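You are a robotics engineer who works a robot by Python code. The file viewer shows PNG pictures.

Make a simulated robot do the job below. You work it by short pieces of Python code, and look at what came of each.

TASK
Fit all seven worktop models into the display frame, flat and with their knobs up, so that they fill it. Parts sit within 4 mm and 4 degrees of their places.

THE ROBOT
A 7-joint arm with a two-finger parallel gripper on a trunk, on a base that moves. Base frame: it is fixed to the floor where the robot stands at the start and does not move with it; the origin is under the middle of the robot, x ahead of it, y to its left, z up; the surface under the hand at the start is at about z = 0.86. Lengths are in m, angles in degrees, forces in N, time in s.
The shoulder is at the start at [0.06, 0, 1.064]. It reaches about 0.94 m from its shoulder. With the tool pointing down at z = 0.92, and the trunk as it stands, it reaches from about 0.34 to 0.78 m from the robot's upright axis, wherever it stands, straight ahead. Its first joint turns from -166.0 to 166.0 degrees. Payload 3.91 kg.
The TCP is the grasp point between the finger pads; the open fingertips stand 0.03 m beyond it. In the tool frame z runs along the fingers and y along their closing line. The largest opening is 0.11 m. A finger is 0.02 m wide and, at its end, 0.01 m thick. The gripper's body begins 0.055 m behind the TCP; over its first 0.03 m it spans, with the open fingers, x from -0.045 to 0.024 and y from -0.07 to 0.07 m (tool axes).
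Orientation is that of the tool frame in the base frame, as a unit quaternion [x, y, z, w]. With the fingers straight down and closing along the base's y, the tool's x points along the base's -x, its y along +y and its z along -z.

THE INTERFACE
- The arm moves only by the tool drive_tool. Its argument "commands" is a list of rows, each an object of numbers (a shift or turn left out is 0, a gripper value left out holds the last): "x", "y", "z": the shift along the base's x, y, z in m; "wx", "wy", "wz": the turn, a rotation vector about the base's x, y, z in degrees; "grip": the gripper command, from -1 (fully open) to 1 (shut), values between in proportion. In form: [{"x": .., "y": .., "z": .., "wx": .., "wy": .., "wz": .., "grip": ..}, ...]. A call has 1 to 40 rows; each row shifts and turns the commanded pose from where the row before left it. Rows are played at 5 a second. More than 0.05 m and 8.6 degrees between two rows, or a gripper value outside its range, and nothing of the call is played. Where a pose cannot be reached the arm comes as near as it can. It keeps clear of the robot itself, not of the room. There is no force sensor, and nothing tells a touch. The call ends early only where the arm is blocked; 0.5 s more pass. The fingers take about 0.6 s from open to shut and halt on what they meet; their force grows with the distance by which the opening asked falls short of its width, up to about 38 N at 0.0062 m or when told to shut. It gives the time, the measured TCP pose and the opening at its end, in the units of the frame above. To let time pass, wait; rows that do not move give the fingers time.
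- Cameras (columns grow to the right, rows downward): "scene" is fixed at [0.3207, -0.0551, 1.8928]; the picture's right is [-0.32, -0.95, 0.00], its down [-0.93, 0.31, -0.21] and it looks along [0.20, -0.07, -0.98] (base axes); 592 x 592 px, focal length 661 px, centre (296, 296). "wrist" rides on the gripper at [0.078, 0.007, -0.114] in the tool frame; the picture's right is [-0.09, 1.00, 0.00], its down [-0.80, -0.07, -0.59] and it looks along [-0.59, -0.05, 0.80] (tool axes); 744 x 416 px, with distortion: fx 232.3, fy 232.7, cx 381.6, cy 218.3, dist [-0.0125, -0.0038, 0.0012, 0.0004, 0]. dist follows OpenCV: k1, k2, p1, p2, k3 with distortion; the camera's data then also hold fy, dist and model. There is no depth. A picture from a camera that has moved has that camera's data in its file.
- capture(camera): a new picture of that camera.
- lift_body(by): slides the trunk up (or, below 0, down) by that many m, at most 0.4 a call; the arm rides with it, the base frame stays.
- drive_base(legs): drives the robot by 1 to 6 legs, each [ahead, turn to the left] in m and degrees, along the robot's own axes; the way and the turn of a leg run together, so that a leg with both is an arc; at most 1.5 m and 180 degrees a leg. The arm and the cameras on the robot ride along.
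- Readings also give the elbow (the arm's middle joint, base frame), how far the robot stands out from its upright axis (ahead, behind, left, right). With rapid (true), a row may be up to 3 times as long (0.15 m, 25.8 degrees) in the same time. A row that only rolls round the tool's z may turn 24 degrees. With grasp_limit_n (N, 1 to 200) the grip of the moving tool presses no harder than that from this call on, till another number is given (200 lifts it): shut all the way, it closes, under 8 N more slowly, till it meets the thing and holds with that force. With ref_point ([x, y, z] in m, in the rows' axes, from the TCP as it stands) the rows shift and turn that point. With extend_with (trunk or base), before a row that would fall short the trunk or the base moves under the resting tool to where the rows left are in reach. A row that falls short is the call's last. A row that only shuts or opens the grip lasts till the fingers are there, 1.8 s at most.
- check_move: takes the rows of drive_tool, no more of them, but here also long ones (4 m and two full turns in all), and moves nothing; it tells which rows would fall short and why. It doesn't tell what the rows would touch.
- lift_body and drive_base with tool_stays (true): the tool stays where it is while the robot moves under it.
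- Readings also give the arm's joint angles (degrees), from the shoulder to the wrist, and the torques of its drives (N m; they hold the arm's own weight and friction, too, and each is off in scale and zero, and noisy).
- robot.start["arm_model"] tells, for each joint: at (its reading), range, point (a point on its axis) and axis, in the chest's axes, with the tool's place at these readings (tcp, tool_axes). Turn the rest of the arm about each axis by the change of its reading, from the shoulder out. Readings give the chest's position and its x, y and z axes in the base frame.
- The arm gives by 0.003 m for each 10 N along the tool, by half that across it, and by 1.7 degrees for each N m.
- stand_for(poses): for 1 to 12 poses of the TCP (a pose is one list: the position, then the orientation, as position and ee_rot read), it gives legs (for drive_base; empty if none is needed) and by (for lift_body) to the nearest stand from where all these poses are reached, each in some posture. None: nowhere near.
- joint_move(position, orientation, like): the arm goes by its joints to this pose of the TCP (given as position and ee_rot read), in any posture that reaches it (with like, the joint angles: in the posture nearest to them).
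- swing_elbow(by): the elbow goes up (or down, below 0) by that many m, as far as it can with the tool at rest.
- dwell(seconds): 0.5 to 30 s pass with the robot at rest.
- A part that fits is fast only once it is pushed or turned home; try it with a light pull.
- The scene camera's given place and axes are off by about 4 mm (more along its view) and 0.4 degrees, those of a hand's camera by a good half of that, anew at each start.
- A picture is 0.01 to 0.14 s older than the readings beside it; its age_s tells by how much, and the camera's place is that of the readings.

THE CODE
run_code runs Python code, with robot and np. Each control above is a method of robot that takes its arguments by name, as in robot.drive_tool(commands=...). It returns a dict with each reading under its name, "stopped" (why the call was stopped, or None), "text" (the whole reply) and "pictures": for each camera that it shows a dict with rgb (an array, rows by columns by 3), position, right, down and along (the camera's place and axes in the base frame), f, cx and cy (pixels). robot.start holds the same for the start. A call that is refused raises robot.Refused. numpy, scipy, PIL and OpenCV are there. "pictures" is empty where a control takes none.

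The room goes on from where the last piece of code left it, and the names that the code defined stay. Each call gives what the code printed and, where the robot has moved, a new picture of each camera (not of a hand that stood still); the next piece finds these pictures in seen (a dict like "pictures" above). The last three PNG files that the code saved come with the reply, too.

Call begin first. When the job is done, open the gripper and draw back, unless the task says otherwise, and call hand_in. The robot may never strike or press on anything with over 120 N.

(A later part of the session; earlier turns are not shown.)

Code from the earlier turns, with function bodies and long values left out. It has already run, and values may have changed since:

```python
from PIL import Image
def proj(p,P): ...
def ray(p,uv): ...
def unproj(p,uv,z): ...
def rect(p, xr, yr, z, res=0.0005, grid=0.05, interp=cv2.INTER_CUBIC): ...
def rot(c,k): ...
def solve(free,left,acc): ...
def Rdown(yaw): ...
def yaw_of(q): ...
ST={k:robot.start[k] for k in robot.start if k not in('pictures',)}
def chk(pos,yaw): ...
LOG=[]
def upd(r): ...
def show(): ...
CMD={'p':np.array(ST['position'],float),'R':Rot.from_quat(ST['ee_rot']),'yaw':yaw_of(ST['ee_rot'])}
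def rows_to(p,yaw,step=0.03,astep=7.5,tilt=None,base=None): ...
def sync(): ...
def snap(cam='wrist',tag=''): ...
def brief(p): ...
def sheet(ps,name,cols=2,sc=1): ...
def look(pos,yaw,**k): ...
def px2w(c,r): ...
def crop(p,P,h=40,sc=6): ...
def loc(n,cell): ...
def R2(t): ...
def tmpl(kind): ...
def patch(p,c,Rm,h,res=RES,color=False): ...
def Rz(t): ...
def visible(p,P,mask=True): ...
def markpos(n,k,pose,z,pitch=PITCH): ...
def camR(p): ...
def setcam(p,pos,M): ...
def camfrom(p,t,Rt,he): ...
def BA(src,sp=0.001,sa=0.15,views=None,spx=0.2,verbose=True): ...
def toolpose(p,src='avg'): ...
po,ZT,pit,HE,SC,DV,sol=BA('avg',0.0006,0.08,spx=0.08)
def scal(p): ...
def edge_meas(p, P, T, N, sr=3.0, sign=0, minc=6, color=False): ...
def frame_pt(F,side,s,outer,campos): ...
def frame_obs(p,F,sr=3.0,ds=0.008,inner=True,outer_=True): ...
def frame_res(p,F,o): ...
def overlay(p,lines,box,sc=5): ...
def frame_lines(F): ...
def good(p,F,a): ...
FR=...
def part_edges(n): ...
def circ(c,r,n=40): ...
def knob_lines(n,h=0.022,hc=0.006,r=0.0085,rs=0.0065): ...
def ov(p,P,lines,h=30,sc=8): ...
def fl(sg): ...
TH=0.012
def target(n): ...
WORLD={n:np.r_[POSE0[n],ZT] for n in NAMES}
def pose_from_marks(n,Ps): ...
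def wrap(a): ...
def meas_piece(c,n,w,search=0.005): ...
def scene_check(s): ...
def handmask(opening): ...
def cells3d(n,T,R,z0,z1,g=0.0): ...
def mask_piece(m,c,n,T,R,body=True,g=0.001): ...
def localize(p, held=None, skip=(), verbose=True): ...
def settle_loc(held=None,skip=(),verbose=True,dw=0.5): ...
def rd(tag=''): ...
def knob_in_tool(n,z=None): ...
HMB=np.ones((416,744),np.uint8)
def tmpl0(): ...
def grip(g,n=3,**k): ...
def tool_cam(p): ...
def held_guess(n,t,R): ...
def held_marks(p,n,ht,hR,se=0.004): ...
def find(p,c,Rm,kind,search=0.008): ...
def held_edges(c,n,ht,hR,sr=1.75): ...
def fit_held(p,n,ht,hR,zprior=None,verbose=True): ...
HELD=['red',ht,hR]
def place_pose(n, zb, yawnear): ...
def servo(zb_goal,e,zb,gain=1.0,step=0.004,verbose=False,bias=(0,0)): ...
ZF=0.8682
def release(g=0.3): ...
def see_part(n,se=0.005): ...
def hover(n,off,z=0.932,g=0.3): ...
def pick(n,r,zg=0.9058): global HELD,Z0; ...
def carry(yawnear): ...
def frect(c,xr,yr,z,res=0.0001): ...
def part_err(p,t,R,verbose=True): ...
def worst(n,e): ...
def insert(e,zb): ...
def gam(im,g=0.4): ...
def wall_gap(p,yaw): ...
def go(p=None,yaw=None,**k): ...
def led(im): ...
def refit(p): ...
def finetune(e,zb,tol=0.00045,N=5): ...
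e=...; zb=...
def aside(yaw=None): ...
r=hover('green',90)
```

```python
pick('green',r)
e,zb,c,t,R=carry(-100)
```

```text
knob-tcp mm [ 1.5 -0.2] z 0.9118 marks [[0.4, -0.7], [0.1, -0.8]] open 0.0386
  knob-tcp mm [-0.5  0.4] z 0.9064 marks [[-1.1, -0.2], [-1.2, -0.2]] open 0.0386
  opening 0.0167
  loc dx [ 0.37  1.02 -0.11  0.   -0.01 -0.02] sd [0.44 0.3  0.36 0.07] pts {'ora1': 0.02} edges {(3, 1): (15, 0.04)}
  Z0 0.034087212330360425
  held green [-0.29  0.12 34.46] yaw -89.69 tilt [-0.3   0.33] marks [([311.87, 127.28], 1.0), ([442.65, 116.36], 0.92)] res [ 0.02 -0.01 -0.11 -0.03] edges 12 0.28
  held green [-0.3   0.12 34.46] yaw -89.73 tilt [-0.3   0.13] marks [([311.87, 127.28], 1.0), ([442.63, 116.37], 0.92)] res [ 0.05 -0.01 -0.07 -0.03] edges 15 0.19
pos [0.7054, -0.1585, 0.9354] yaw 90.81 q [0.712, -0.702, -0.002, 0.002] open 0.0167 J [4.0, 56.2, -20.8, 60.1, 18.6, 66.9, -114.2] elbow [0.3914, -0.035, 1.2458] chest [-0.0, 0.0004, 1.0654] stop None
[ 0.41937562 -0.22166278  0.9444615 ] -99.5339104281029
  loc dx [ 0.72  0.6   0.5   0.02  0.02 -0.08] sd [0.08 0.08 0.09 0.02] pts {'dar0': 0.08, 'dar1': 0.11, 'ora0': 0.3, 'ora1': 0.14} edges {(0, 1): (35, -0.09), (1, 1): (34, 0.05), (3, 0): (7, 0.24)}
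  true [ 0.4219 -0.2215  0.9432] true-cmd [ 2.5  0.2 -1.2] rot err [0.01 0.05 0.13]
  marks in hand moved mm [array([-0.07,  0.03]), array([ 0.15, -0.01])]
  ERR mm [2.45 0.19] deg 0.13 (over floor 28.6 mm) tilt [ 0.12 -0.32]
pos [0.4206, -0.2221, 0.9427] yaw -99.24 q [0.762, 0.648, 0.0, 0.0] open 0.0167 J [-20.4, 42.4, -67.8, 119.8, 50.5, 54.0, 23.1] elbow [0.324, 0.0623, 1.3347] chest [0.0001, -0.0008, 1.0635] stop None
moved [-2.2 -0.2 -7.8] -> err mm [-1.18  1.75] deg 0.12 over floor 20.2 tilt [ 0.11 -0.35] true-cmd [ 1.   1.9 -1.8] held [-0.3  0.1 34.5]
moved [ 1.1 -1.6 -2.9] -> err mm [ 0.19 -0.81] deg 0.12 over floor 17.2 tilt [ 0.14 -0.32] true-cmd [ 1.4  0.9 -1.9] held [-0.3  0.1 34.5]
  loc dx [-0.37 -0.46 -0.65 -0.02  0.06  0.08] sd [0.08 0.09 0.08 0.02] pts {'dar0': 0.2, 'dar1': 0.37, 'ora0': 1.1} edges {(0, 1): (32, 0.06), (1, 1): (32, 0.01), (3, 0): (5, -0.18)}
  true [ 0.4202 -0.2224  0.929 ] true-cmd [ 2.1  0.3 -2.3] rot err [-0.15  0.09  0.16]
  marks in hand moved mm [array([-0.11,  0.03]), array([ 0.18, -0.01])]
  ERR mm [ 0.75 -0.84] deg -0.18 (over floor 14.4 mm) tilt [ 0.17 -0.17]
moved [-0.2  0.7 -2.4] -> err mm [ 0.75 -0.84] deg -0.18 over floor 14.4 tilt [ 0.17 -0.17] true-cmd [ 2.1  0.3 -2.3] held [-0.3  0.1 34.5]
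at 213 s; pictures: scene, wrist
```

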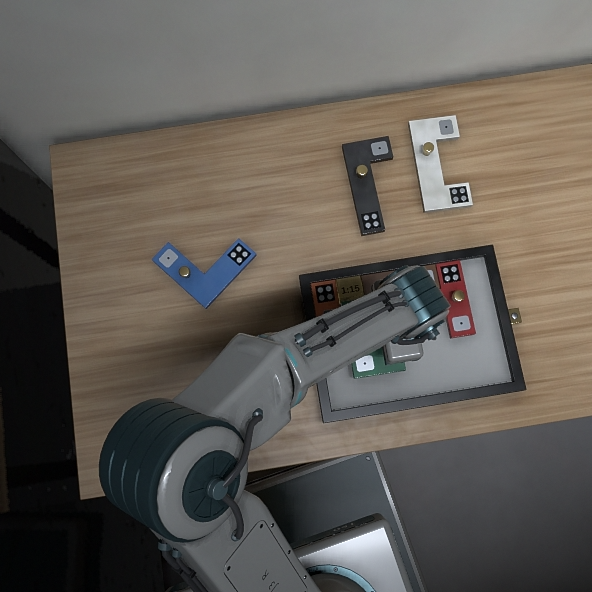

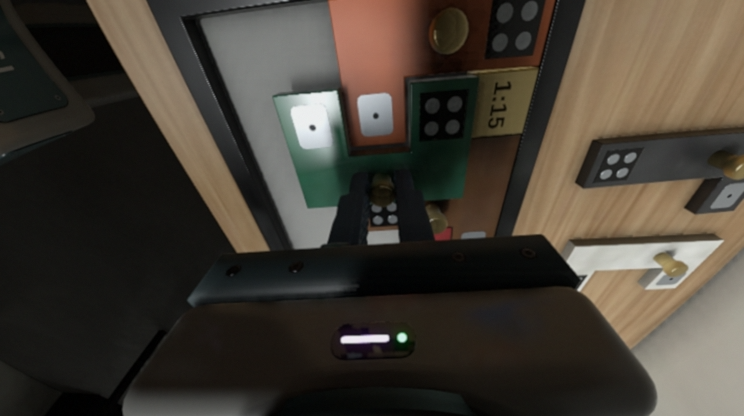

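```python
p=LOG[-1]
for sk in((),('dark',),('orange',)):
    t,R,c=localize(p,HELD,skip=sk); print(sk,t.round(5))
    for n in('orange','dark','white'):
        w=WORLD[n]; c['mask']=HMB
        print('    ',n,[None if f is None else ((R2(w[2])@f[2]*1000).round(2),round(f[1],2)) for f in [find(c,markpos(n,k,w[:3],w[3]),Rz(w[2]),k,0.003) for k in(0,1)]])
p,t,R,c=settle_loc(HELD); refit(p); e,zb,M=part_err(p,t,R)
o=scene_check(snap('scene'))
```

```text
loc dx [-0.37 -0.46 -0.65 -0.02  0.06  0.08] sd [0.08 0.09 0.08 0.02] pts {'dar0': 0.2, 'dar1': 0.37, 'ora0': 1.1} edges {(0, 1): (32, 0.06), (1, 1): (32, 0.01), (3, 0): (5, -0.18)}
() [ 0.42018 -0.22242  0.92904]
     orange [(array([-0.12, -0.67]), 1.0), None]
     dark [(array([0.09, 0.11]), 0.99), (array([-0.13, -0.2 ]), 0.98)]
     white [None, None]
  loc dx [-0.47 -0.44 -0.63 -0.04  0.01  0.08] sd [0.12 0.12 0.09 0.06] pts {'ora0': 1.13} edges {(0, 1): (32, 0.07), (1, 1): (32, -0.02), (3, 0): (5, -0.12)}
('dark',) [ 0.42008 -0.2224   0.92906]
     orange [(array([-0.18, -0.68]), 1.0), None]
     dark [(array([ 0.53, -0.2 ]), 0.99), (array([ 0.  , -0.33]), 0.98)]
     white [None, None]
  loc dx [-0.3  -0.56 -0.6   0.    0.07  0.08] sd [0.1  0.08 0.08 0.02] pts {'dar0': 0.12, 'dar1': 0.42} edges {(0, 1): (32, 0.05), (1, 1): (32, -0.09), (3, 0): (5, -0.05)}
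('orange',) [ 0.42025 -0.22252  0.92909]
     orange [(array([-0.07, -0.77]), 1.0), None]
     dark [(array([0.03, 0.09]), 0.99), (array([-0.1 , -0.28]), 0.98)]
     white [None, None]
  loc dx [-0.36 -0.46 -0.68 -0.02  0.05  0.08] sd [0.08 0.09 0.08 0.02] pts {'dar0': 0.2, 'dar1': 0.37, 'ora0': 1.14} edges {(0, 1): (32, 0.05), (1, 1): (32, 0.01), (3, 0): (6, -0.19)}
  true [ 0.4202 -0.2224  0.9291] true-cmd [ 2.1  0.3 -2.3] rot err [-0.15  0.09  0.16]
  refit [-0.11 -0.03  0.37 -0.03]
  marks in hand moved mm [array([-0.04, -0.01]), array([ 0.04, -0.01])]
  ERR mm [ 0.72 -0.94] deg -0.14 (over floor 14.0 mm) tilt [ 0.16 -0.17]
dark [ 0.6816 -0.2788 -8.1678] diff mm/deg [-0.08 -0.09 -0.01] len err 0.16
white [  0.6835  -0.3944 -11.5132] diff mm/deg [0.02 0.   0.05] len err 0.19
blue [ 0.6143  0.0409 29.037 ] diff mm/deg [ 0.13  0.01 -0.07] len err 0.14
red [  0.4381  -0.347  170.4535] diff mm/deg [-0. -0.  0.] len err -0.32
brown not found
orange not found
at 213 s; pictures: scene, wrist
```

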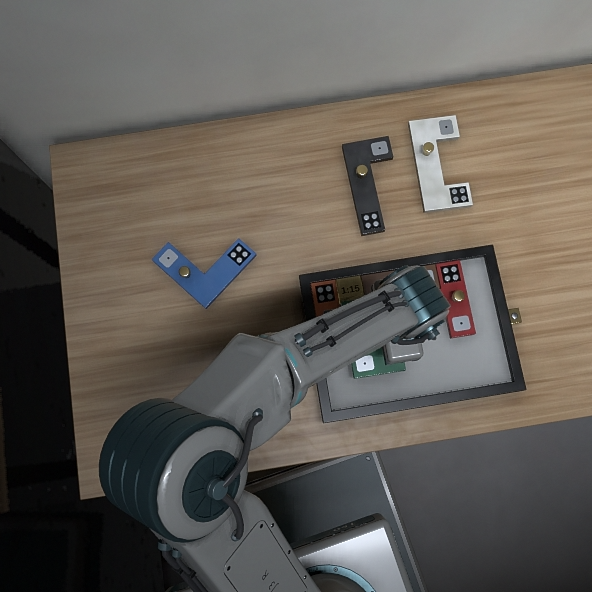

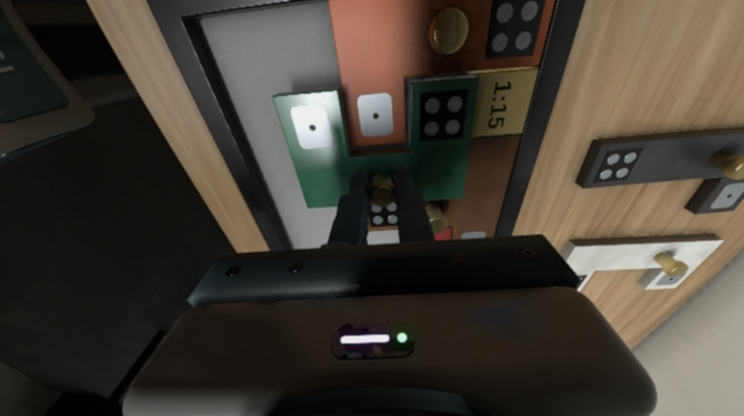

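```python
def good(p,F,a):
    P,T,N=frame_pt(F,a[0],a[1],a[2],p['position'])
    if a[2]: return P[2]==F[7] and (p['position']-P)@N<-0.03
    if a[0]==0: return False
    return P[2]==F[6] and (p['position']-P)@N<-0.04
p,t,R,c=settle_loc(HELD); e,zb,M=part_err(p,t,R)
```

```text
loc dx [-0.32  0.23 -0.6   0.02  0.04 -0.06] sd [0.07 0.08 0.08 0.02] pts {'dar0': 0.1, 'dar1': 0.13, 'ora0': 0.04} edges {(0, 1): (32, -0.01), (1, 1): (32, -0.01)}
  true [ 0.4202 -0.2217  0.9291] true-cmd [ 2.2  0.9 -2.2] rot err [-0.12  0.07  0.02]
  marks in hand moved mm [array([-0.05, -0.01]), array([ 0.04, -0.  ])]
  ERR mm [ 0.76 -0.24] deg -0.28 (over floor 14.1 mm) tilt [ 0.15 -0.2 ]
at 214 s; pictures: scene, wrist
```

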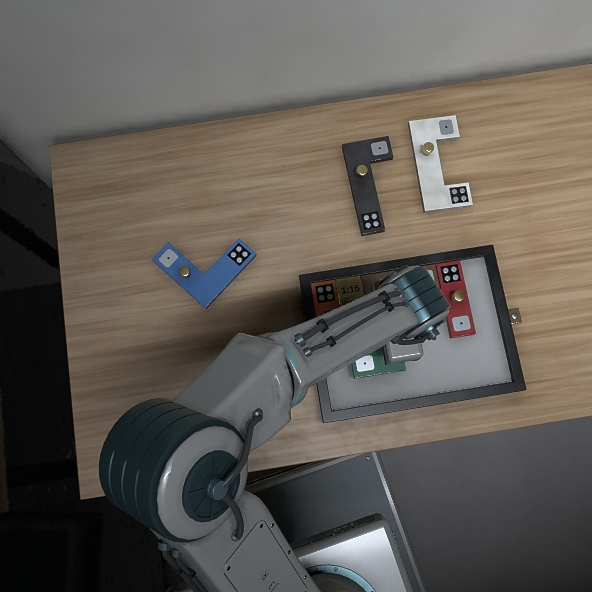

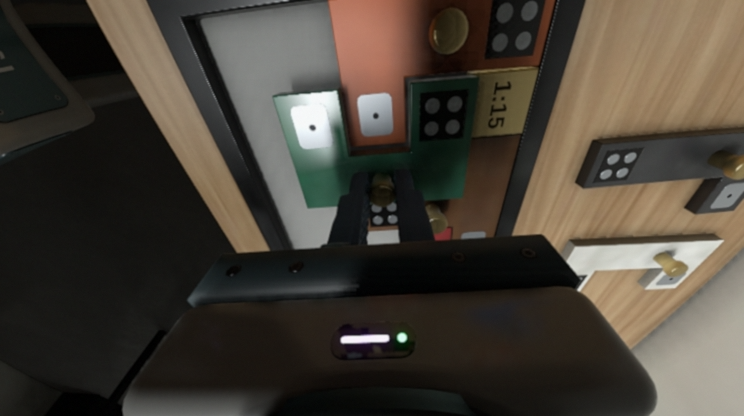

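```python
def servo(zb_goal,e,zb,gain=1.0,step=0.004,verbose=False,bias=(0,0)):
    d=np.array([-(e[0]-bias[0])*gain,-(e[1]-bias[1])*gain,zb_goal-zb])
    dy=-e[2]*gain if abs(e[2])>0.2 else 0
    go(CMD['p']+d,CMD['yaw']+dy,step=step,quiet=True)
    p,t,R,c=settle_loc(HELD,verbose=verbose); e,zb,M=part_err(p,t,R,verbose)
    print('moved',(d*1000).round(1),'-> err mm',(e[:2]*1000).round(2),'deg %.2f'%e[2],'worst %.2f'%(worst(HELD[0],e)*1000),'over floor %.1f'%((zb-ZF)*1000),'tilt',np.degrees(M[:2,2]).round(2),'tq',ST['joint torques'][:4])
    return e,zb,c,t,R
def insert(e,zb,tol=0.0008):
    n=HELD[0]
    for i in range(7):
        if worst(n,e)<tol and zb<ZF+0.0145: break
        e,zb,c,t,R=servo(ZF+0.0135,e,zb,gain=0.6)
    else: raise RuntimeError('not lined up')
    for zg in(0.0105,0.008,0.005,0.0025,0.0008):
        e,zb,c,t,R=servo(ZF+zg,e,zb,gain=0.3 if zg>0.01 else 0.5)
        if zb-(ZF+zg)>0.002: raise RuntimeError('not going down')
    for i in range(6):
        if worst(n,e)<0.0006 and zb<ZF+0.0006: break
        e,zb,c,t,R=servo(zb-min(max(zb-ZF,0),0.0012)*0.8,e,zb,gain=0.5)
    p,t,R,c=settle_loc(HELD); e,zb,M=part_err(p,t,R)
    return e,zb
e,zb=insert(e,zb)
```

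```text
moved [-0.5  0.1 -0.6] -> err mm [ 0.91 -0.32] deg 0.22 worst 1.03 over floor 14.1 tilt [ 0.14 -0.22] tq [0.2, -13.31, -6.52, -4.45]
moved [-0.5  0.2 -0.6] -> err mm [ 1.08 -0.39] deg 0.23 worst 1.21 over floor 13.1 tilt [ 0.14 -0.25] tq [0.27, -13.09, -6.42, -4.48]
moved [-0.6  0.2  0.4] -> err mm [ 0.31 -0.06] deg -0.30 worst 0.62 over floor 13.1 tilt [ 0.18 -0.19] tq [0.12, -13.23, -6.63, -4.62]
moved [-0.1  0.  -2.6] -> err mm [-0.51  0.19] deg -0.26 worst 0.62 over floor 11.1 tilt [ 0.16 -0.19] tq [0.08, -13.32, -6.58, -4.56]
moved [ 0.3 -0.1 -3.1] -> err mm [-0.24  0.19] deg -0.22 worst 0.38 over floor 9.3 tilt [ 0.12 -0.17] tq [0.21, -12.93, -6.59, -4.46]
moved [ 0.1 -0.1 -4.3] -> err mm [-0.18 -0.74] deg 0.33 worst 1.11 over floor 3.3 tilt [ 0.17 -0.15] tq [0.31, -13.63, -6.56, -4.45]
moved [ 0.1  0.4 -0.8] -> err mm [-0.17 -0.72] deg 0.33 worst 1.09 over floor 3.3 tilt [ 0.16 -0.15] tq [0.14, -13.46, -6.49, -4.47]
moved [ 0.1  0.4 -2.5] -> err mm [0.44 0.17] deg -0.19 worst 0.61 over floor 0.9 tilt [ 0.12 -0.13] tq [-0.01, -13.39, -6.17, -4.18]
moved [-0.2 -0.1 -0.7] -> err mm [-0.42  0.58] deg -0.19 worst 0.70 over floor 0.3 tilt [ 0.12 -0.17] tq [0.14, -13.02, -6.37, -4.31]
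moved [ 0.2 -0.3 -0.2] -> err mm [0.69 0.23] deg -0.17 worst 0.82 over floor 0.3 tilt [ 0.16 -0.1 ] tq [0.14, -13.44, -6.45, -4.23]
moved [-0.3 -0.1 -0.3] -> err mm [ 0.46 -0.73] deg -0.19 worst 0.84 over floor -0.3 tilt [ 0.11 -0.17] tq [-0.01, -12.97, -6.21, -4.25]
moved [-0.2  0.4  0. ] -> err mm [-0.16  0.6 ] deg -0.16 worst 0.74 over floor -0.6 tilt [ 0.12 -0.12] tq [-0.12, -13.49, -5.9, -3.8]
moved [ 0.1 -0.3  0. ] -> err mm [0.02 0.67] deg -0.15 worst 0.82 over floor -0.5 tilt [ 0.15 -0.12] tq [0.21, -13.23, -6.53, -4.53]
moved [-0.  -0.3  0. ] -> err mm [-0.13 -0.38] deg -0.18 worst 0.58 over floor -0.4 tilt [ 0.18 -0.05] tq [0.03, -13.63, -6.6, -4.32]
  loc dx [-0.19  0.92 -0.62  0.02  0.14 -0.01] sd [0.08 0.08 0.07 0.03] pts {'dar1': 0.03, 'ora0': 0.06} edges {(0, 1): (30, 0.03), (1, 1): (28, -0.01)}
  true [ 0.4194 -0.2217  0.9146] true-cmd [ 3.   0.6 -1.5] rot err [-0.26  0.1   0.23]
  marks in hand moved mm [array([-0.02, -0.11]), array([-0.16, -0.03])]
  ERR mm [-0.13 -0.34] deg -0.18 (over floor -0.4 mm) tilt [ 0.17 -0.05]
at 228 s; pictures: scene, wrist
```

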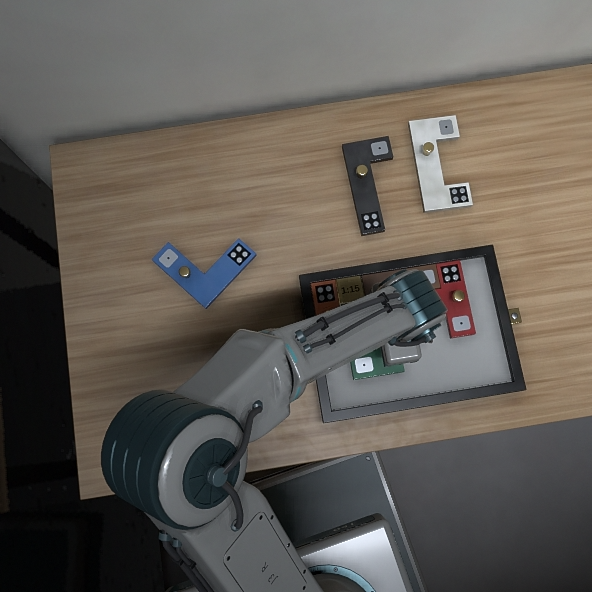

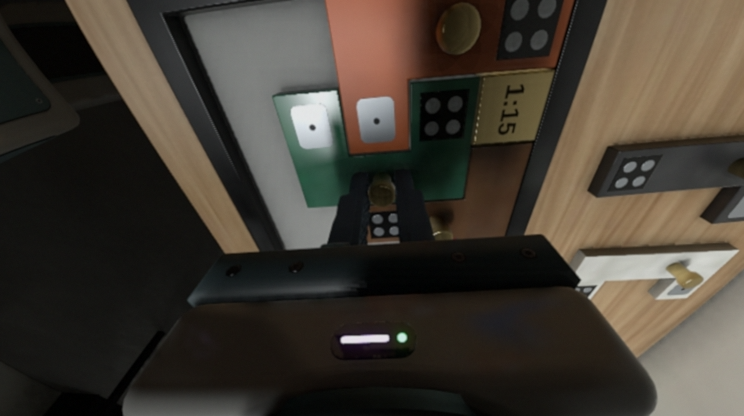

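```python
release(); o=aside(20)
r=hover('dark',90)
```

```text
dark [ 0.6816 -0.2788 -8.1599] diff mm/deg [-0.07 -0.08 -0.  ] len err 0.16
white [  0.6835  -0.3944 -11.5202] diff mm/deg [ 0.03 -0.01  0.04] len err 0.19
blue [ 0.6143  0.0409 29.0499] diff mm/deg [ 0.11  0.01 -0.06] len err 0.15
red [  0.4381  -0.3471 170.353 ] diff mm/deg [-0.01 -0.07 -0.1 ] len err -0.31
brown [  0.4521  -0.269  170.2578] diff mm/deg [-0.03 -1.25  0.25] len err 0.34
orange [ 4.727000e-01 -1.497000e-01  1.701137e+02] diff mm/deg [ 0.    0.   -0.01] len err -0.05
green [  0.4193  -0.2221 170.0021] diff mm/deg [-0.11 -0.12 -0.2 ] len err -0.02
    red off place (frame axes) mm [-0.35 -0.1 ] deg 0.16
    brown off place (frame axes) mm [ 0.16 -0.78] deg 0.06
    orange off place (frame axes) mm [0.15 0.28] deg -0.08
    green off place (frame axes) mm [-0.09 -0.14] deg -0.20
  knob-tcp mm [-1.7  0.1] z 0.9312 marks [[-0.3, -0.0], [-1.0, 0.2]] open 0.039
pos [0.6835, -0.2792, 0.9317] yaw 82.13 q [-0.657, 0.754, 0.0, -0.002] open 0.039 J [12.9, 60.7, -26.4, 53.4, 24.1, 70.5, -117.1] elbow [0.3954, -0.0936, 1.223] chest [-0.0, -0.0009, 1.0638] stop None
at 240 s; pictures: scene, wrist, a.png
```

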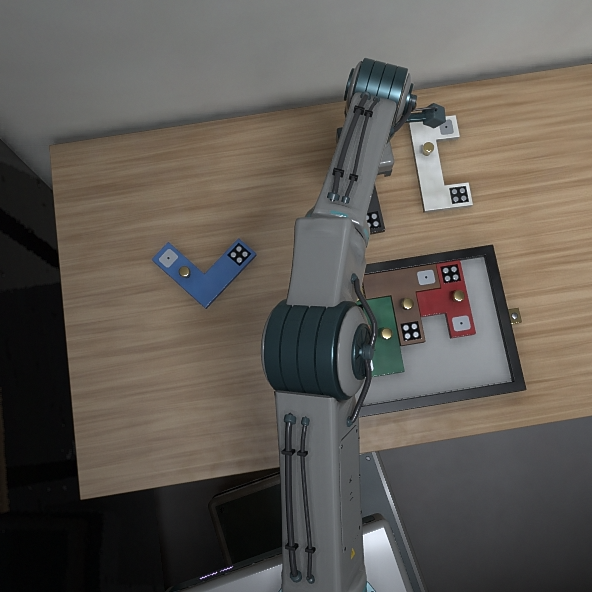

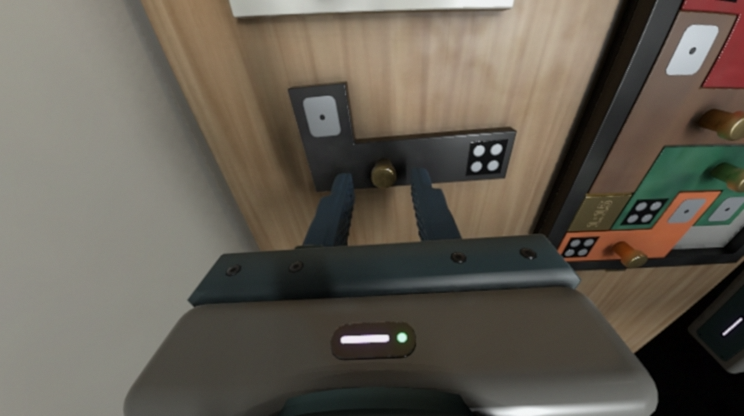

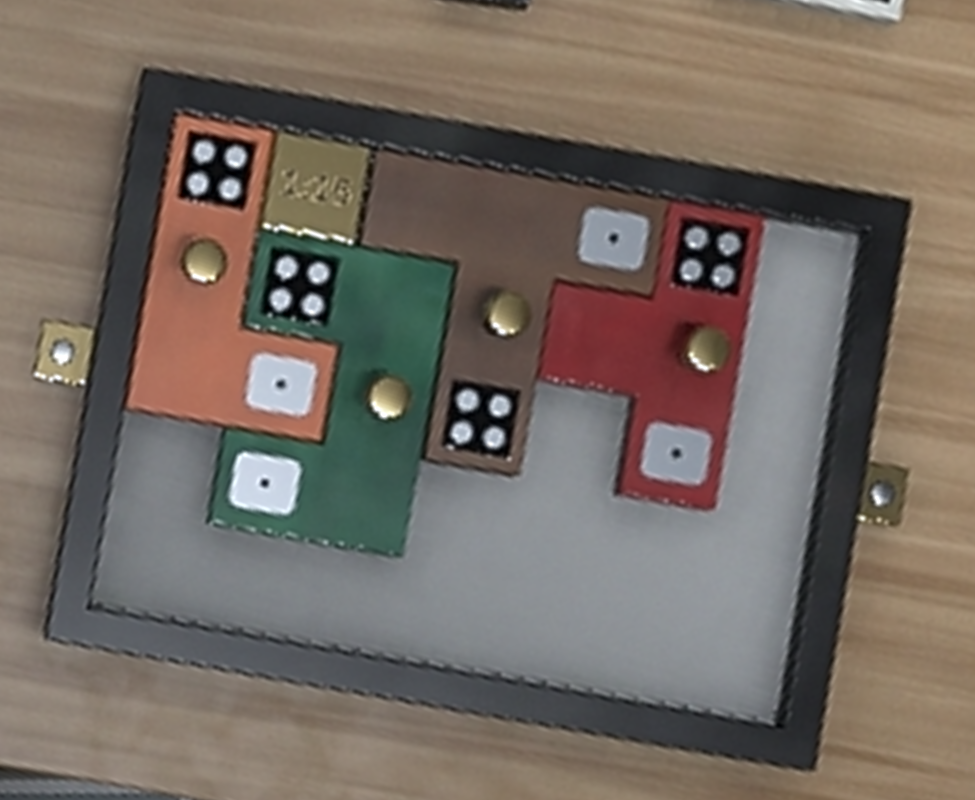

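```python
pp=[q for q in LOG if 'loc' in q][-1]; cg=camfrom(pp,*pp['loc'],HE)
Image.fromarray(frect(cg,(-0.07,0.07),(0.03,0.15),ZF+TH)).save('a.png')
print(Rz(-FR[2])@(cg['position']-[FR[0],FR[1],0]))
```

```text
[0.00658512 0.11717875 1.02820409]
at 240 s; pictures: a.png
```

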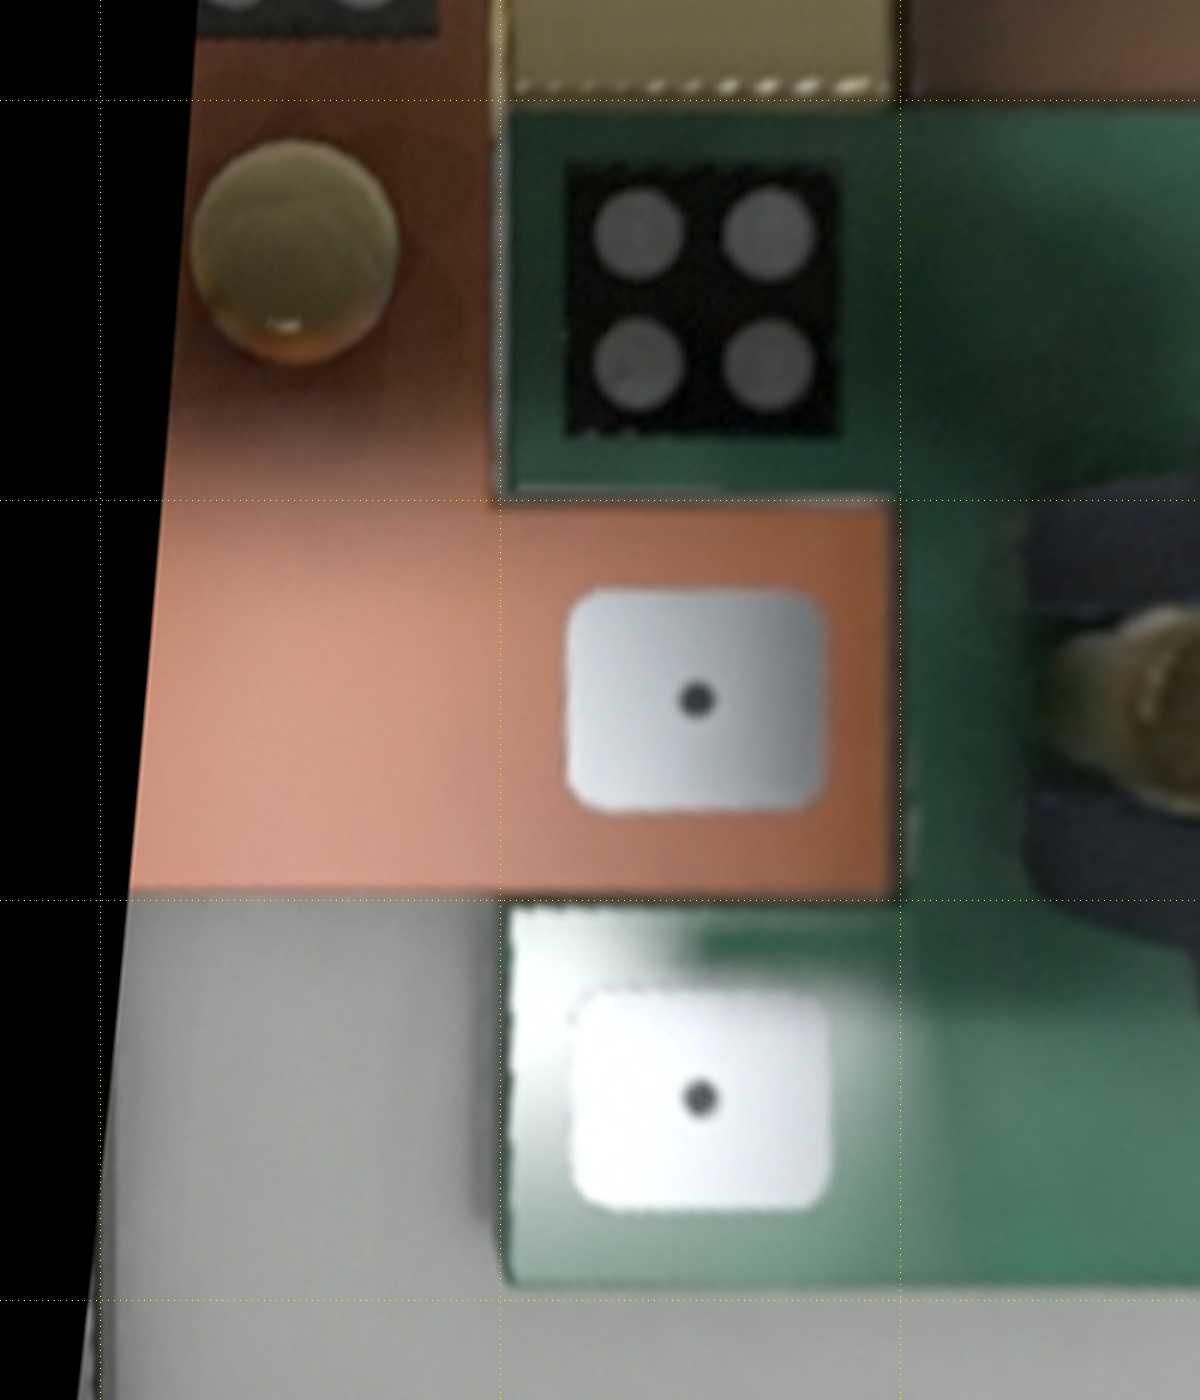

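```python
r=see_part('dark'); pick('dark',r)
e,zb,c,t,R=carry(-100)
```

```text
knob-tcp mm [-1.8  0.1] z 0.9313 marks [[-0.3, -0.0], [-1.0, 0.1]] open 0.039
  knob-tcp mm [-1.1 -1.3] z 0.9112 marks [[-0.1, -0.5], [-0.5, -0.6]] open 0.039
  knob-tcp mm [0.5 0.5] z 0.9068 marks [[-0.5, 0.9], [-1.3, 1.1]] open 0.039
  opening 0.0168
  loc dx [ 0.47 -0.16 -1.06 -0.    0.02 -0.03] sd [0.41 0.37 0.4  0.06] pts {'ora0': 0.09, 'gre1': 0.06} edges {(3, 1): (23, -0.16), (3, 0): (9, 0.19)}
  Z0 0.033639975487846814
  held dark [-0.26  0.23 33.7 ] yaw -89.82 tilt [-0.35  0.27] marks [([311.67, 127.71], 1.0), ([496.48, 172.58], 0.99)] res [-0.02 -0.01 -0.05 -0.06] edges 15 0.42
  held dark [-0.37  0.14 34.15] yaw -89.96 tilt [-0.24 -0.18] marks [([311.69, 127.71], 1.0), ([496.48, 172.61], 0.99)] res [ 0.08 -0.02 -0.06 -0.07] edges 15 0.31
pos [0.6823, -0.2786, 0.935] yaw 82.13 q [-0.657, 0.754, 0.0, -0.002] open 0.0168 J [13.2, 60.0, -25.7, 53.6, 23.3, 70.8, -116.9] elbow [0.3942, -0.0945, 1.2237] chest [0.0002, -0.001, 1.0638] stop None
[ 0.39213473 -0.37925388  0.94415078] -99.76091963025829
  loc dx [ 0.32 -0.49 -0.35  0.02 -0.02 -0.03] sd [0.07 0.1  0.08 0.02] pts {'whi1': 0.05, 'red0': 0.35, 'red1': 0.07, 'bro0': 0.13} edges {(0, 1): (25, -0.04), (1, 1): (15, 0.03), (2, 0): (4, -0.11), (2, 1): (5, -0.02)}
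  true [ 0.3956 -0.3777  0.9419] true-cmd [ 3.5  1.6 -2.2] rot err [ 0.08 -0.11  0.16]
  marks in hand moved mm [array([0.  , 0.02]), array([0.04, 0.04])]
  ERR mm [3.55 1.62] deg 0.16 (over floor 27.6 mm) tilt [-0.33 -0.28]
pos [0.3953, -0.3763, 0.9417] yaw -99.49 q [0.763, 0.646, 0.001, 0.0] open 0.0168 J [4.1, 51.6, -65.8, 103.6, 53.7, 62.8, 9.5] elbow [0.3671, -0.0575, 1.2875] chest [0.0001, -0.001, 1.0633] stop None
moved [-3.2 -1.5 -6.8] -> err mm [0.65 0.35] deg 0.18 worst 0.77 over floor 20.5 tilt [-0.34 -0.34] tq [0.16, -16.63, -8.02, -4.79]
moved [-0.6 -0.3 -3.2] -> err mm [-0.48 -0.38] deg 0.18 worst 0.65 over floor 17.4 tilt [-0.33 -0.31] tq [0.14, -16.68, -8.06, -4.54]
  loc dx [-0.4  -0.28  0.25  0.04 -0.02 -0.02] sd [0.07 0.09 0.07 0.02] pts {'whi1': 0.04, 'red0': 0.44, 'red1': 0.08, 'bro0': 0.18} edges {(0, 1): (25, -0.01), (1, 1): (15, -0.03), (2, 0): (5, -0.08), (2, 1): (5, -0.07)}
  true [ 0.3928 -0.3801  0.9293] true-cmd [ 4.   0.5 -2.3] rot err [ 0.07 -0.11  0.17]
  marks in hand moved mm [array([0.  , 0.02]), array([0.05, 0.04])]
  ERR mm [ 0.71 -0.85] deg 0.17 (over floor 14.9 mm) tilt [-0.33 -0.27]
moved [ 0.4  0.3 -2.6] -> err mm [ 0.71 -0.85] deg 0.17 worst 0.90 over floor 14.9 tilt [-0.33 -0.27] tq [0.13, -16.64, -8.09, -4.66]
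at 259 s; pictures: scene, wrist
```

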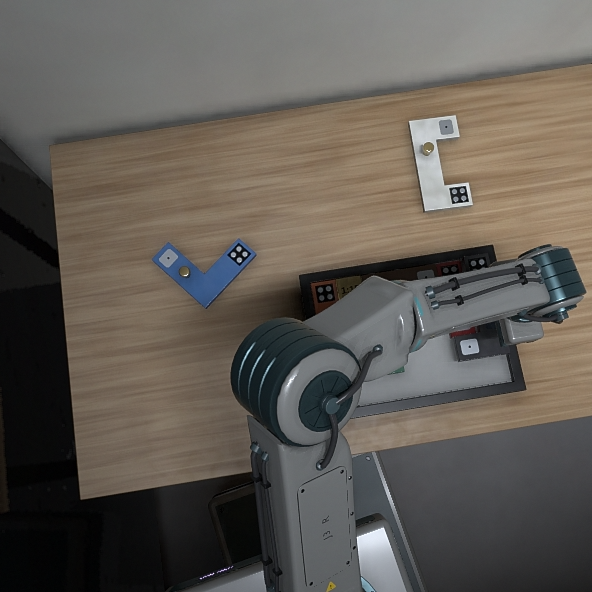

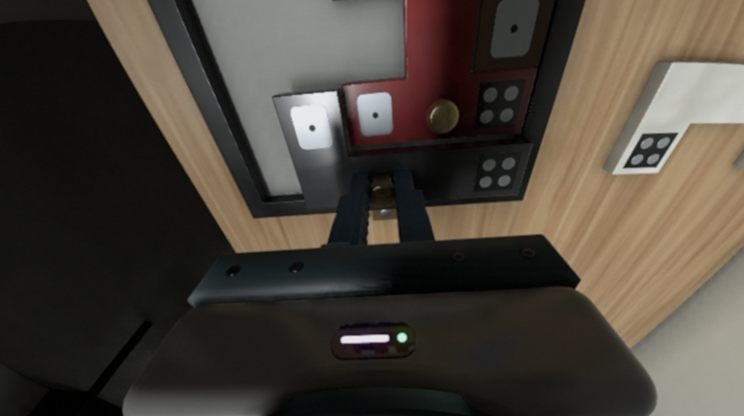

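```python
def meas(tag='',verbose=False):
    p,t,R,c=settle_loc(HELD,verbose=verbose); e,zb,M=part_err(p,t,R,verbose)
    print(tag,'err mm',(e[:2]*1000).round(2),'deg %.2f'%e[2],'worst %.2f'%(worst(HELD[0],e)*1000),'over floor %.1f'%((zb-ZF)*1000),'tilt',np.degrees(M[:2,2]).round(2),'J',ST['joint angles'],'tq',ST['joint torques'][1:4])
    return e,zb
go(CMD['p']+[-e[0],-e[1],0.010],CMD['yaw']-e[2],step=0.003,quiet=True); e,zb=meas('up')
for i in range(4):
    go(CMD['p']+[0,0,-0.0025],step=0.001,quiet=True); e,zb=meas('down')
```

```text
up err mm [-0.03  1.78] deg 0.18 worst 2.06 over floor 25.0 tilt [-0.34 -0.31] J [4.3, 51.3, -65.4, 104.2, 53.6, 62.1, 9.0] tq [-15.86, -7.99, -4.73]
down err mm [-0.94  0.99] deg 0.18 worst 1.29 over floor 22.6 tilt [-0.34 -0.3 ] J [4.6, 51.5, -65.1, 104.3, 53.8, 61.9, 8.8] tq [-16.28, -7.95, -4.75]
down err mm [-0.12  1.28] deg 0.19 worst 1.57 over floor 20.0 tilt [-0.33 -0.34] J [4.7, 51.7, -64.9, 104.3, 54.0, 61.7, 8.8] tq [-16.58, -8.11, -4.63]
down err mm [0.2  1.04] deg 0.18 worst 1.38 over floor 17.8 tilt [-0.32 -0.3 ] J [4.8, 51.8, -64.6, 104.3, 54.2, 61.5, 8.7] tq [-16.49, -8.12, -4.61]
down err mm [-0.4   1.05] deg 0.18 worst 1.28 over floor 15.5 tilt [-0.33 -0.3 ] J [4.9, 51.9, -64.4, 104.5, 54.4, 61.2, 8.5] tq [-16.67, -8.11, -4.59]
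at 267 s; pictures: scene, wrist
```

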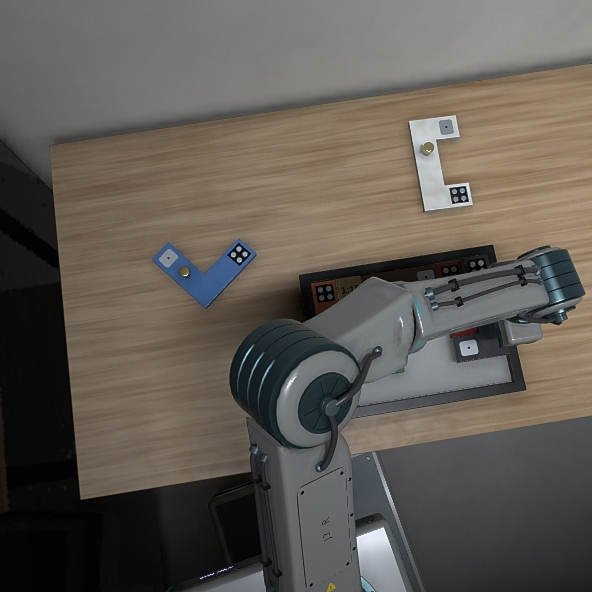

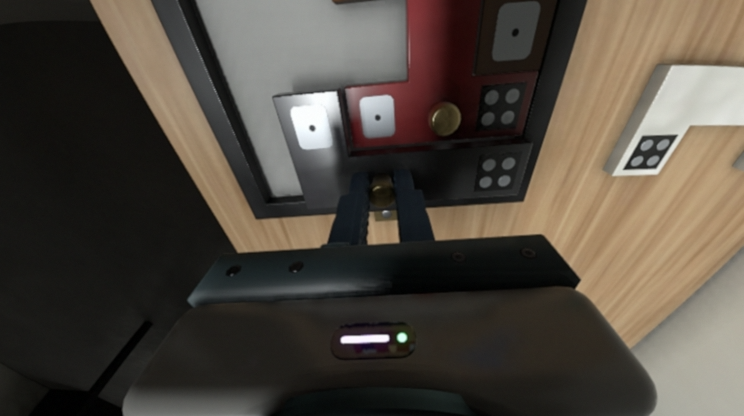

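```python
def lineup(e,zb,tol=0.0006,N=5,bias=(0,0,0)):
    b=np.array(bias,float)
    for i in range(N):
        d=e-b
        go(CMD['p']+[-d[0],-d[1],ZF+0.021-zb],CMD['yaw']-d[2],step=0.003,quiet=True)
        go(CMD['p']+[0,0,-0.0045],step=0.001,quiet=True); e1,zb=meas(' a')
        go(CMD['p']+[0,0,min(-0.001,ZF+0.0138-zb)],step=0.001,quiet=True); e2,zb=meas(' b')
        e=0.35*e1+0.65*e2
        if worst(HELD[0],e2-b)<tol and worst(HELD[0],e-b)<tol: return e2,zb
    raise RuntimeError('not lined up')
e,zb=lineup(np.array([-0.0001,0.0011,0.18]),zb)
```

```text
a err mm [-0.08 -0.55] deg 0.18 worst 0.74 over floor 17.1 tilt [-0.33 -0.31] J [5.2, 51.9, -64.4, 104.1, 54.1, 61.4, 8.7] tq [-16.82, -7.94, -4.72]
 b err mm [ 0.34 -0.9 ] deg 0.18 worst 1.02 over floor 13.7 tilt [-0.33 -0.33] J [5.4, 52.1, -64.0, 104.1, 54.4, 61.1, 8.6] tq [-16.76, -8.06, -4.62]
 a err mm [0.54 1.94] deg -0.32 worst 2.34 over floor 15.9 tilt [-0.3  -0.24] J [4.8, 51.8, -64.3, 104.4, 54.2, 61.0, 9.3] tq [-16.54, -8.09, -4.71]
 b err mm [-0.42  0.57] deg -0.33 worst 0.84 over floor 14.2 tilt [-0.29 -0.23] J [5.2, 51.9, -64.1, 104.4, 54.3, 60.9, 9.1] tq [-15.97, -7.5, -4.89]
 a err mm [-0.52  0.  ] deg 0.21 worst 0.73 over floor 16.1 tilt [-0.27 -0.32] J [4.9, 52.4, -64.8, 104.3, 54.8, 61.6, 8.2] tq [-16.53, -8.15, -4.67]
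 b err mm [-1.19 -0.11] deg 0.21 worst 1.37 over floor 13.3 tilt [-0.29 -0.32] J [5.1, 52.5, -64.5, 104.4, 55.0, 61.3, 8.0] tq [-16.53, -8.21, -4.59]
 a err mm [-0.2 -0.2] deg -0.29 worst 0.75 over floor 18.0 tilt [-0.23 -0.3 ] J [4.9, 52.2, -64.8, 104.1, 54.5, 61.7, 9.0] tq [-16.31, -8.13, -4.71]
 b err mm [ 0.13 -1.03] deg -0.30 worst 1.51 over floor 14.0 tilt [-0.24 -0.32] J [5.2, 52.5, -64.4, 104.0, 54.8, 61.4, 8.8] tq [-16.61, -8.14, -4.56]
 a err mm [0.88 0.76] deg 0.21 worst 1.27 over floor 15.8 tilt [-0.22 -0.34] J [4.9, 52.2, -64.4, 104.2, 54.4, 61.3, 8.7] tq [-16.7, -7.98, -4.58]
 b err mm [0.27 0.75] deg 0.22 worst 1.16 over floor 12.4 tilt [-0.22 -0.34] J [5.1, 52.4, -64.1, 104.4, 54.7, 61.0, 8.4] tq [-16.53, -8.1, -4.63]
Traceback (most recent call last):
  File "code52", line 12, in <module>
    e,zb=lineup(np.array([-0.0001,0.0011,0.18]),zb)
         ~~~~~~^^^^^^^^^^^^^^^^^^^^^^^^^^^^^^^^^^^^
  File "code52", line 11, in lineup
    raise RuntimeError('not lined up')
RuntimeError: not lined up
at 287 s; pictures: scene, wrist
```

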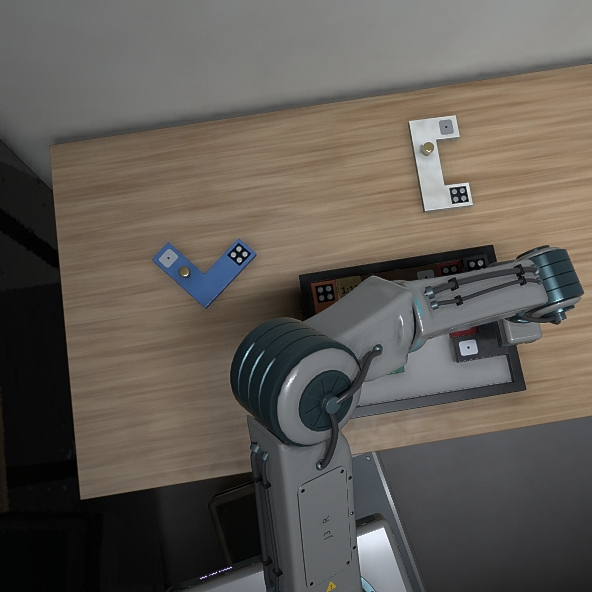

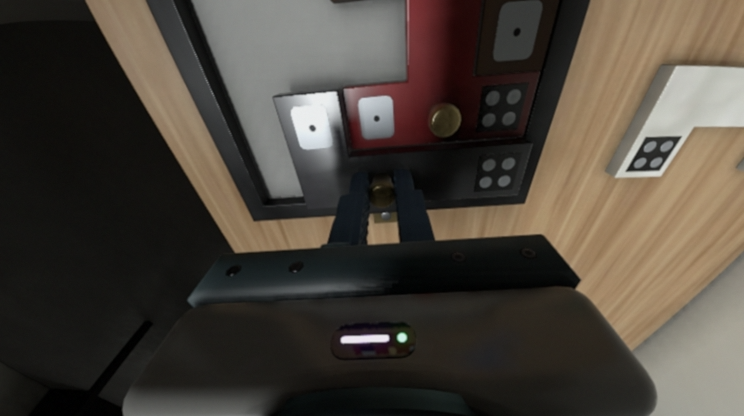

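```python
def trim(e,zb,tol=0.0008,N=8,zgoal=0.0132,bias=(0,0,0)):
    b=np.array(bias,float)
    for i in range(N):
        d=e-b
        if worst(HELD[0],d)<tol and zb<ZF+zgoal+0.001: return e,zb
        go(CMD['p']+[-d[0]*0.5,-d[1]*0.5,(ZF+zgoal-zb)*0.7],CMD['yaw']-(d[2]*0.6 if abs(d[2])>0.28 else 0),step=0.001,quiet=True); e,zb=meas(' trim')
    raise RuntimeError('not lined up')
def down(e,zb,levels=(0.010,0.007,0.004,0.0012),bias=(0,0,0)):
    b=np.array(bias,float)
    for i,zg in enumerate(levels):
        g=0 if i==0 else 0.4; d=e-b
        go(CMD['p']+[-d[0]*g,-d[1]*g,ZF+zg-zb],step=0.001,quiet=True); e,zb=meas(' down')
        if zb-(ZF+zg)>0.0018: raise RuntimeError('not going down')
    return e,zb
e,zb=meas()
e,zb=trim(e,zb); e,zb=down(e,zb)
```

```text
err mm [0.28 0.77] deg 0.22 worst 1.18 over floor 12.5 tilt [-0.22 -0.35] J [5.1, 52.4, -64.1, 104.4, 54.7, 61.0, 8.4] tq [-16.64, -8.09, -4.52]
 trim err mm [-0.93 -0.35] deg 0.20 worst 1.07 over floor 13.3 tilt [-0.19 -0.31] J [5.3, 52.3, -64.1, 104.3, 54.6, 61.0, 8.3] tq [-16.38, -8.11, -4.6]
 trim err mm [-0.92 -0.32] deg 0.20 worst 1.07 over floor 13.3 tilt [-0.19 -0.31] J [5.3, 52.3, -64.1, 104.3, 54.6, 61.0, 8.3] tq [-16.51, -8.04, -4.55]
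 trim err mm [0.47 0.14] deg 0.21 worst 0.59 over floor 14.1 tilt [-0.21 -0.34] J [5.2, 52.3, -64.2, 104.2, 54.5, 61.1, 8.6] tq [-16.64, -8.15, -4.58]
 down err mm [0.16 1.08] deg 0.21 worst 1.46 over floor 10.2 tilt [-0.22 -0.35] J [5.2, 52.4, -63.8, 104.5, 54.8, 60.7, 8.4] tq [-16.61, -8.15, -4.69]
 down err mm [ 0.4  -0.26] deg 0.21 worst 0.51 over floor 7.4 tilt [-0.22 -0.33] J [5.6, 52.7, -63.5, 104.3, 55.0, 60.5, 8.2] tq [-16.46, -7.92, -4.89]
 down err mm [ 0.42 -0.67] deg 0.16 worst 0.76 over floor 3.9 tilt [-0.21 -0.36] J [5.8, 53.0, -63.1, 104.3, 55.3, 60.2, 8.1] tq [-17.03, -8.19, -4.62]
 down err mm [ 0.5  -0.73] deg 0.19 worst 0.83 over floor 0.4 tilt [-0.25 -0.41] J [6.0, 53.2, -62.7, 104.3, 55.6, 59.9, 8.0] tq [-17.02, -8.1, -4.36]
at 297 s; pictures: scene, wrist
```

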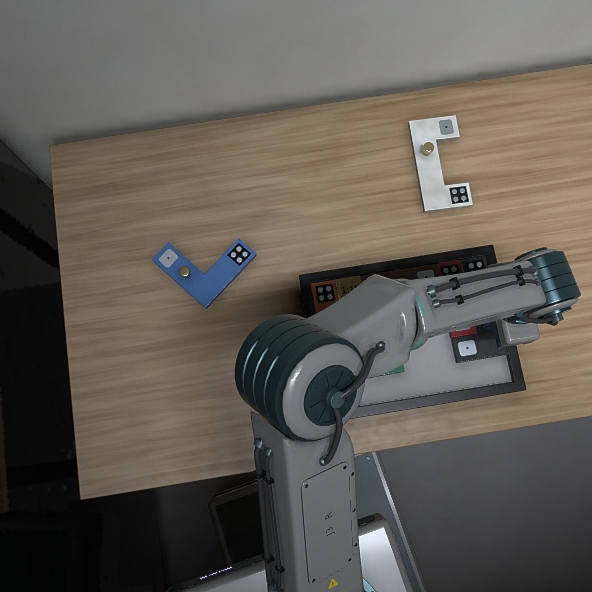

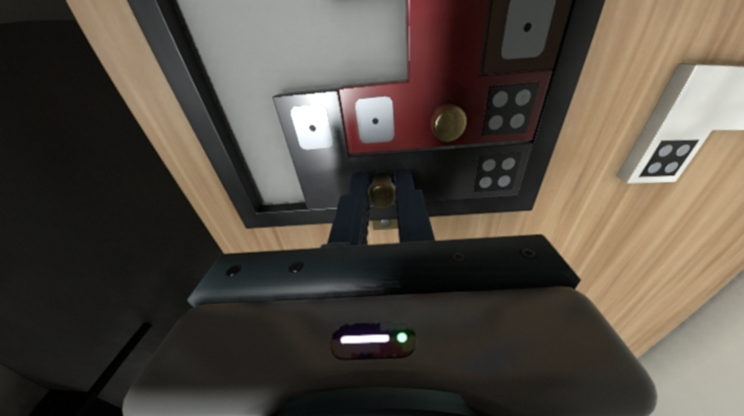

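```python
go(CMD['p']+[0,0,-0.0005],quiet=True); e,zb=meas()
release(); o=aside(60)
r=hover('blue',105)
```

```text
err mm [ 0.51 -0.71] deg 0.19 worst 0.82 over floor 0.5 tilt [-0.25 -0.4 ] J [6.0, 53.2, -62.7, 104.3, 55.6, 59.9, 8.0] tq [-16.79, -8.03, -4.72]
white [  0.6835  -0.3944 -11.5173] diff mm/deg [ 0.02 -0.    0.04] len err 0.19
blue [ 0.6143  0.0409 29.0483] diff mm/deg [ 0.11  0.02 -0.06] len err 0.17
red [  0.4382  -0.3471 170.3816] diff mm/deg [ 0.08 -0.01  0.03] len err -0.16
brown [  0.4521  -0.269  170.2528] diff mm/deg [ 0.01  0.   -0.  ] len err 0.34
orange [ 4.727000e-01 -1.497000e-01  1.701206e+02] diff mm/deg [-0.   -0.    0.01] len err -0.05
green [  0.4193  -0.2221 170.0082] diff mm/deg [ 0.   -0.    0.01] len err -0.02
dark [  0.3927  -0.3806 170.3517] diff mm/deg [ 0.47 -0.91  0.15] len err -0.14
    red off place (frame axes) mm [-0.27 -0.09] deg 0.18
    brown off place (frame axes) mm [ 0.16 -0.78] deg 0.05
    orange off place (frame axes) mm [0.15 0.28] deg -0.08
    green off place (frame axes) mm [-0.08 -0.14] deg -0.19
    dark off place (frame axes) mm [ 0.62 -0.82] deg 0.15
  knob-tcp mm [-3.1 -3.2] z 0.9281 marks [[-0.1, -0.3]] open 0.0388
pos [0.6175, 0.0438, 0.9276] yaw 134.35 q [0.922, -0.388, -0.001, -0.001] open 0.0388 J [-16.1, 40.3, -17.0, 91.6, 14.5, 50.4, -140.7] elbow [0.3236, 0.0686, 1.3302] chest [-0.0001, -0.0003, 1.0635] stop None
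at 310 s; pictures: scene, wrist, a.png
```

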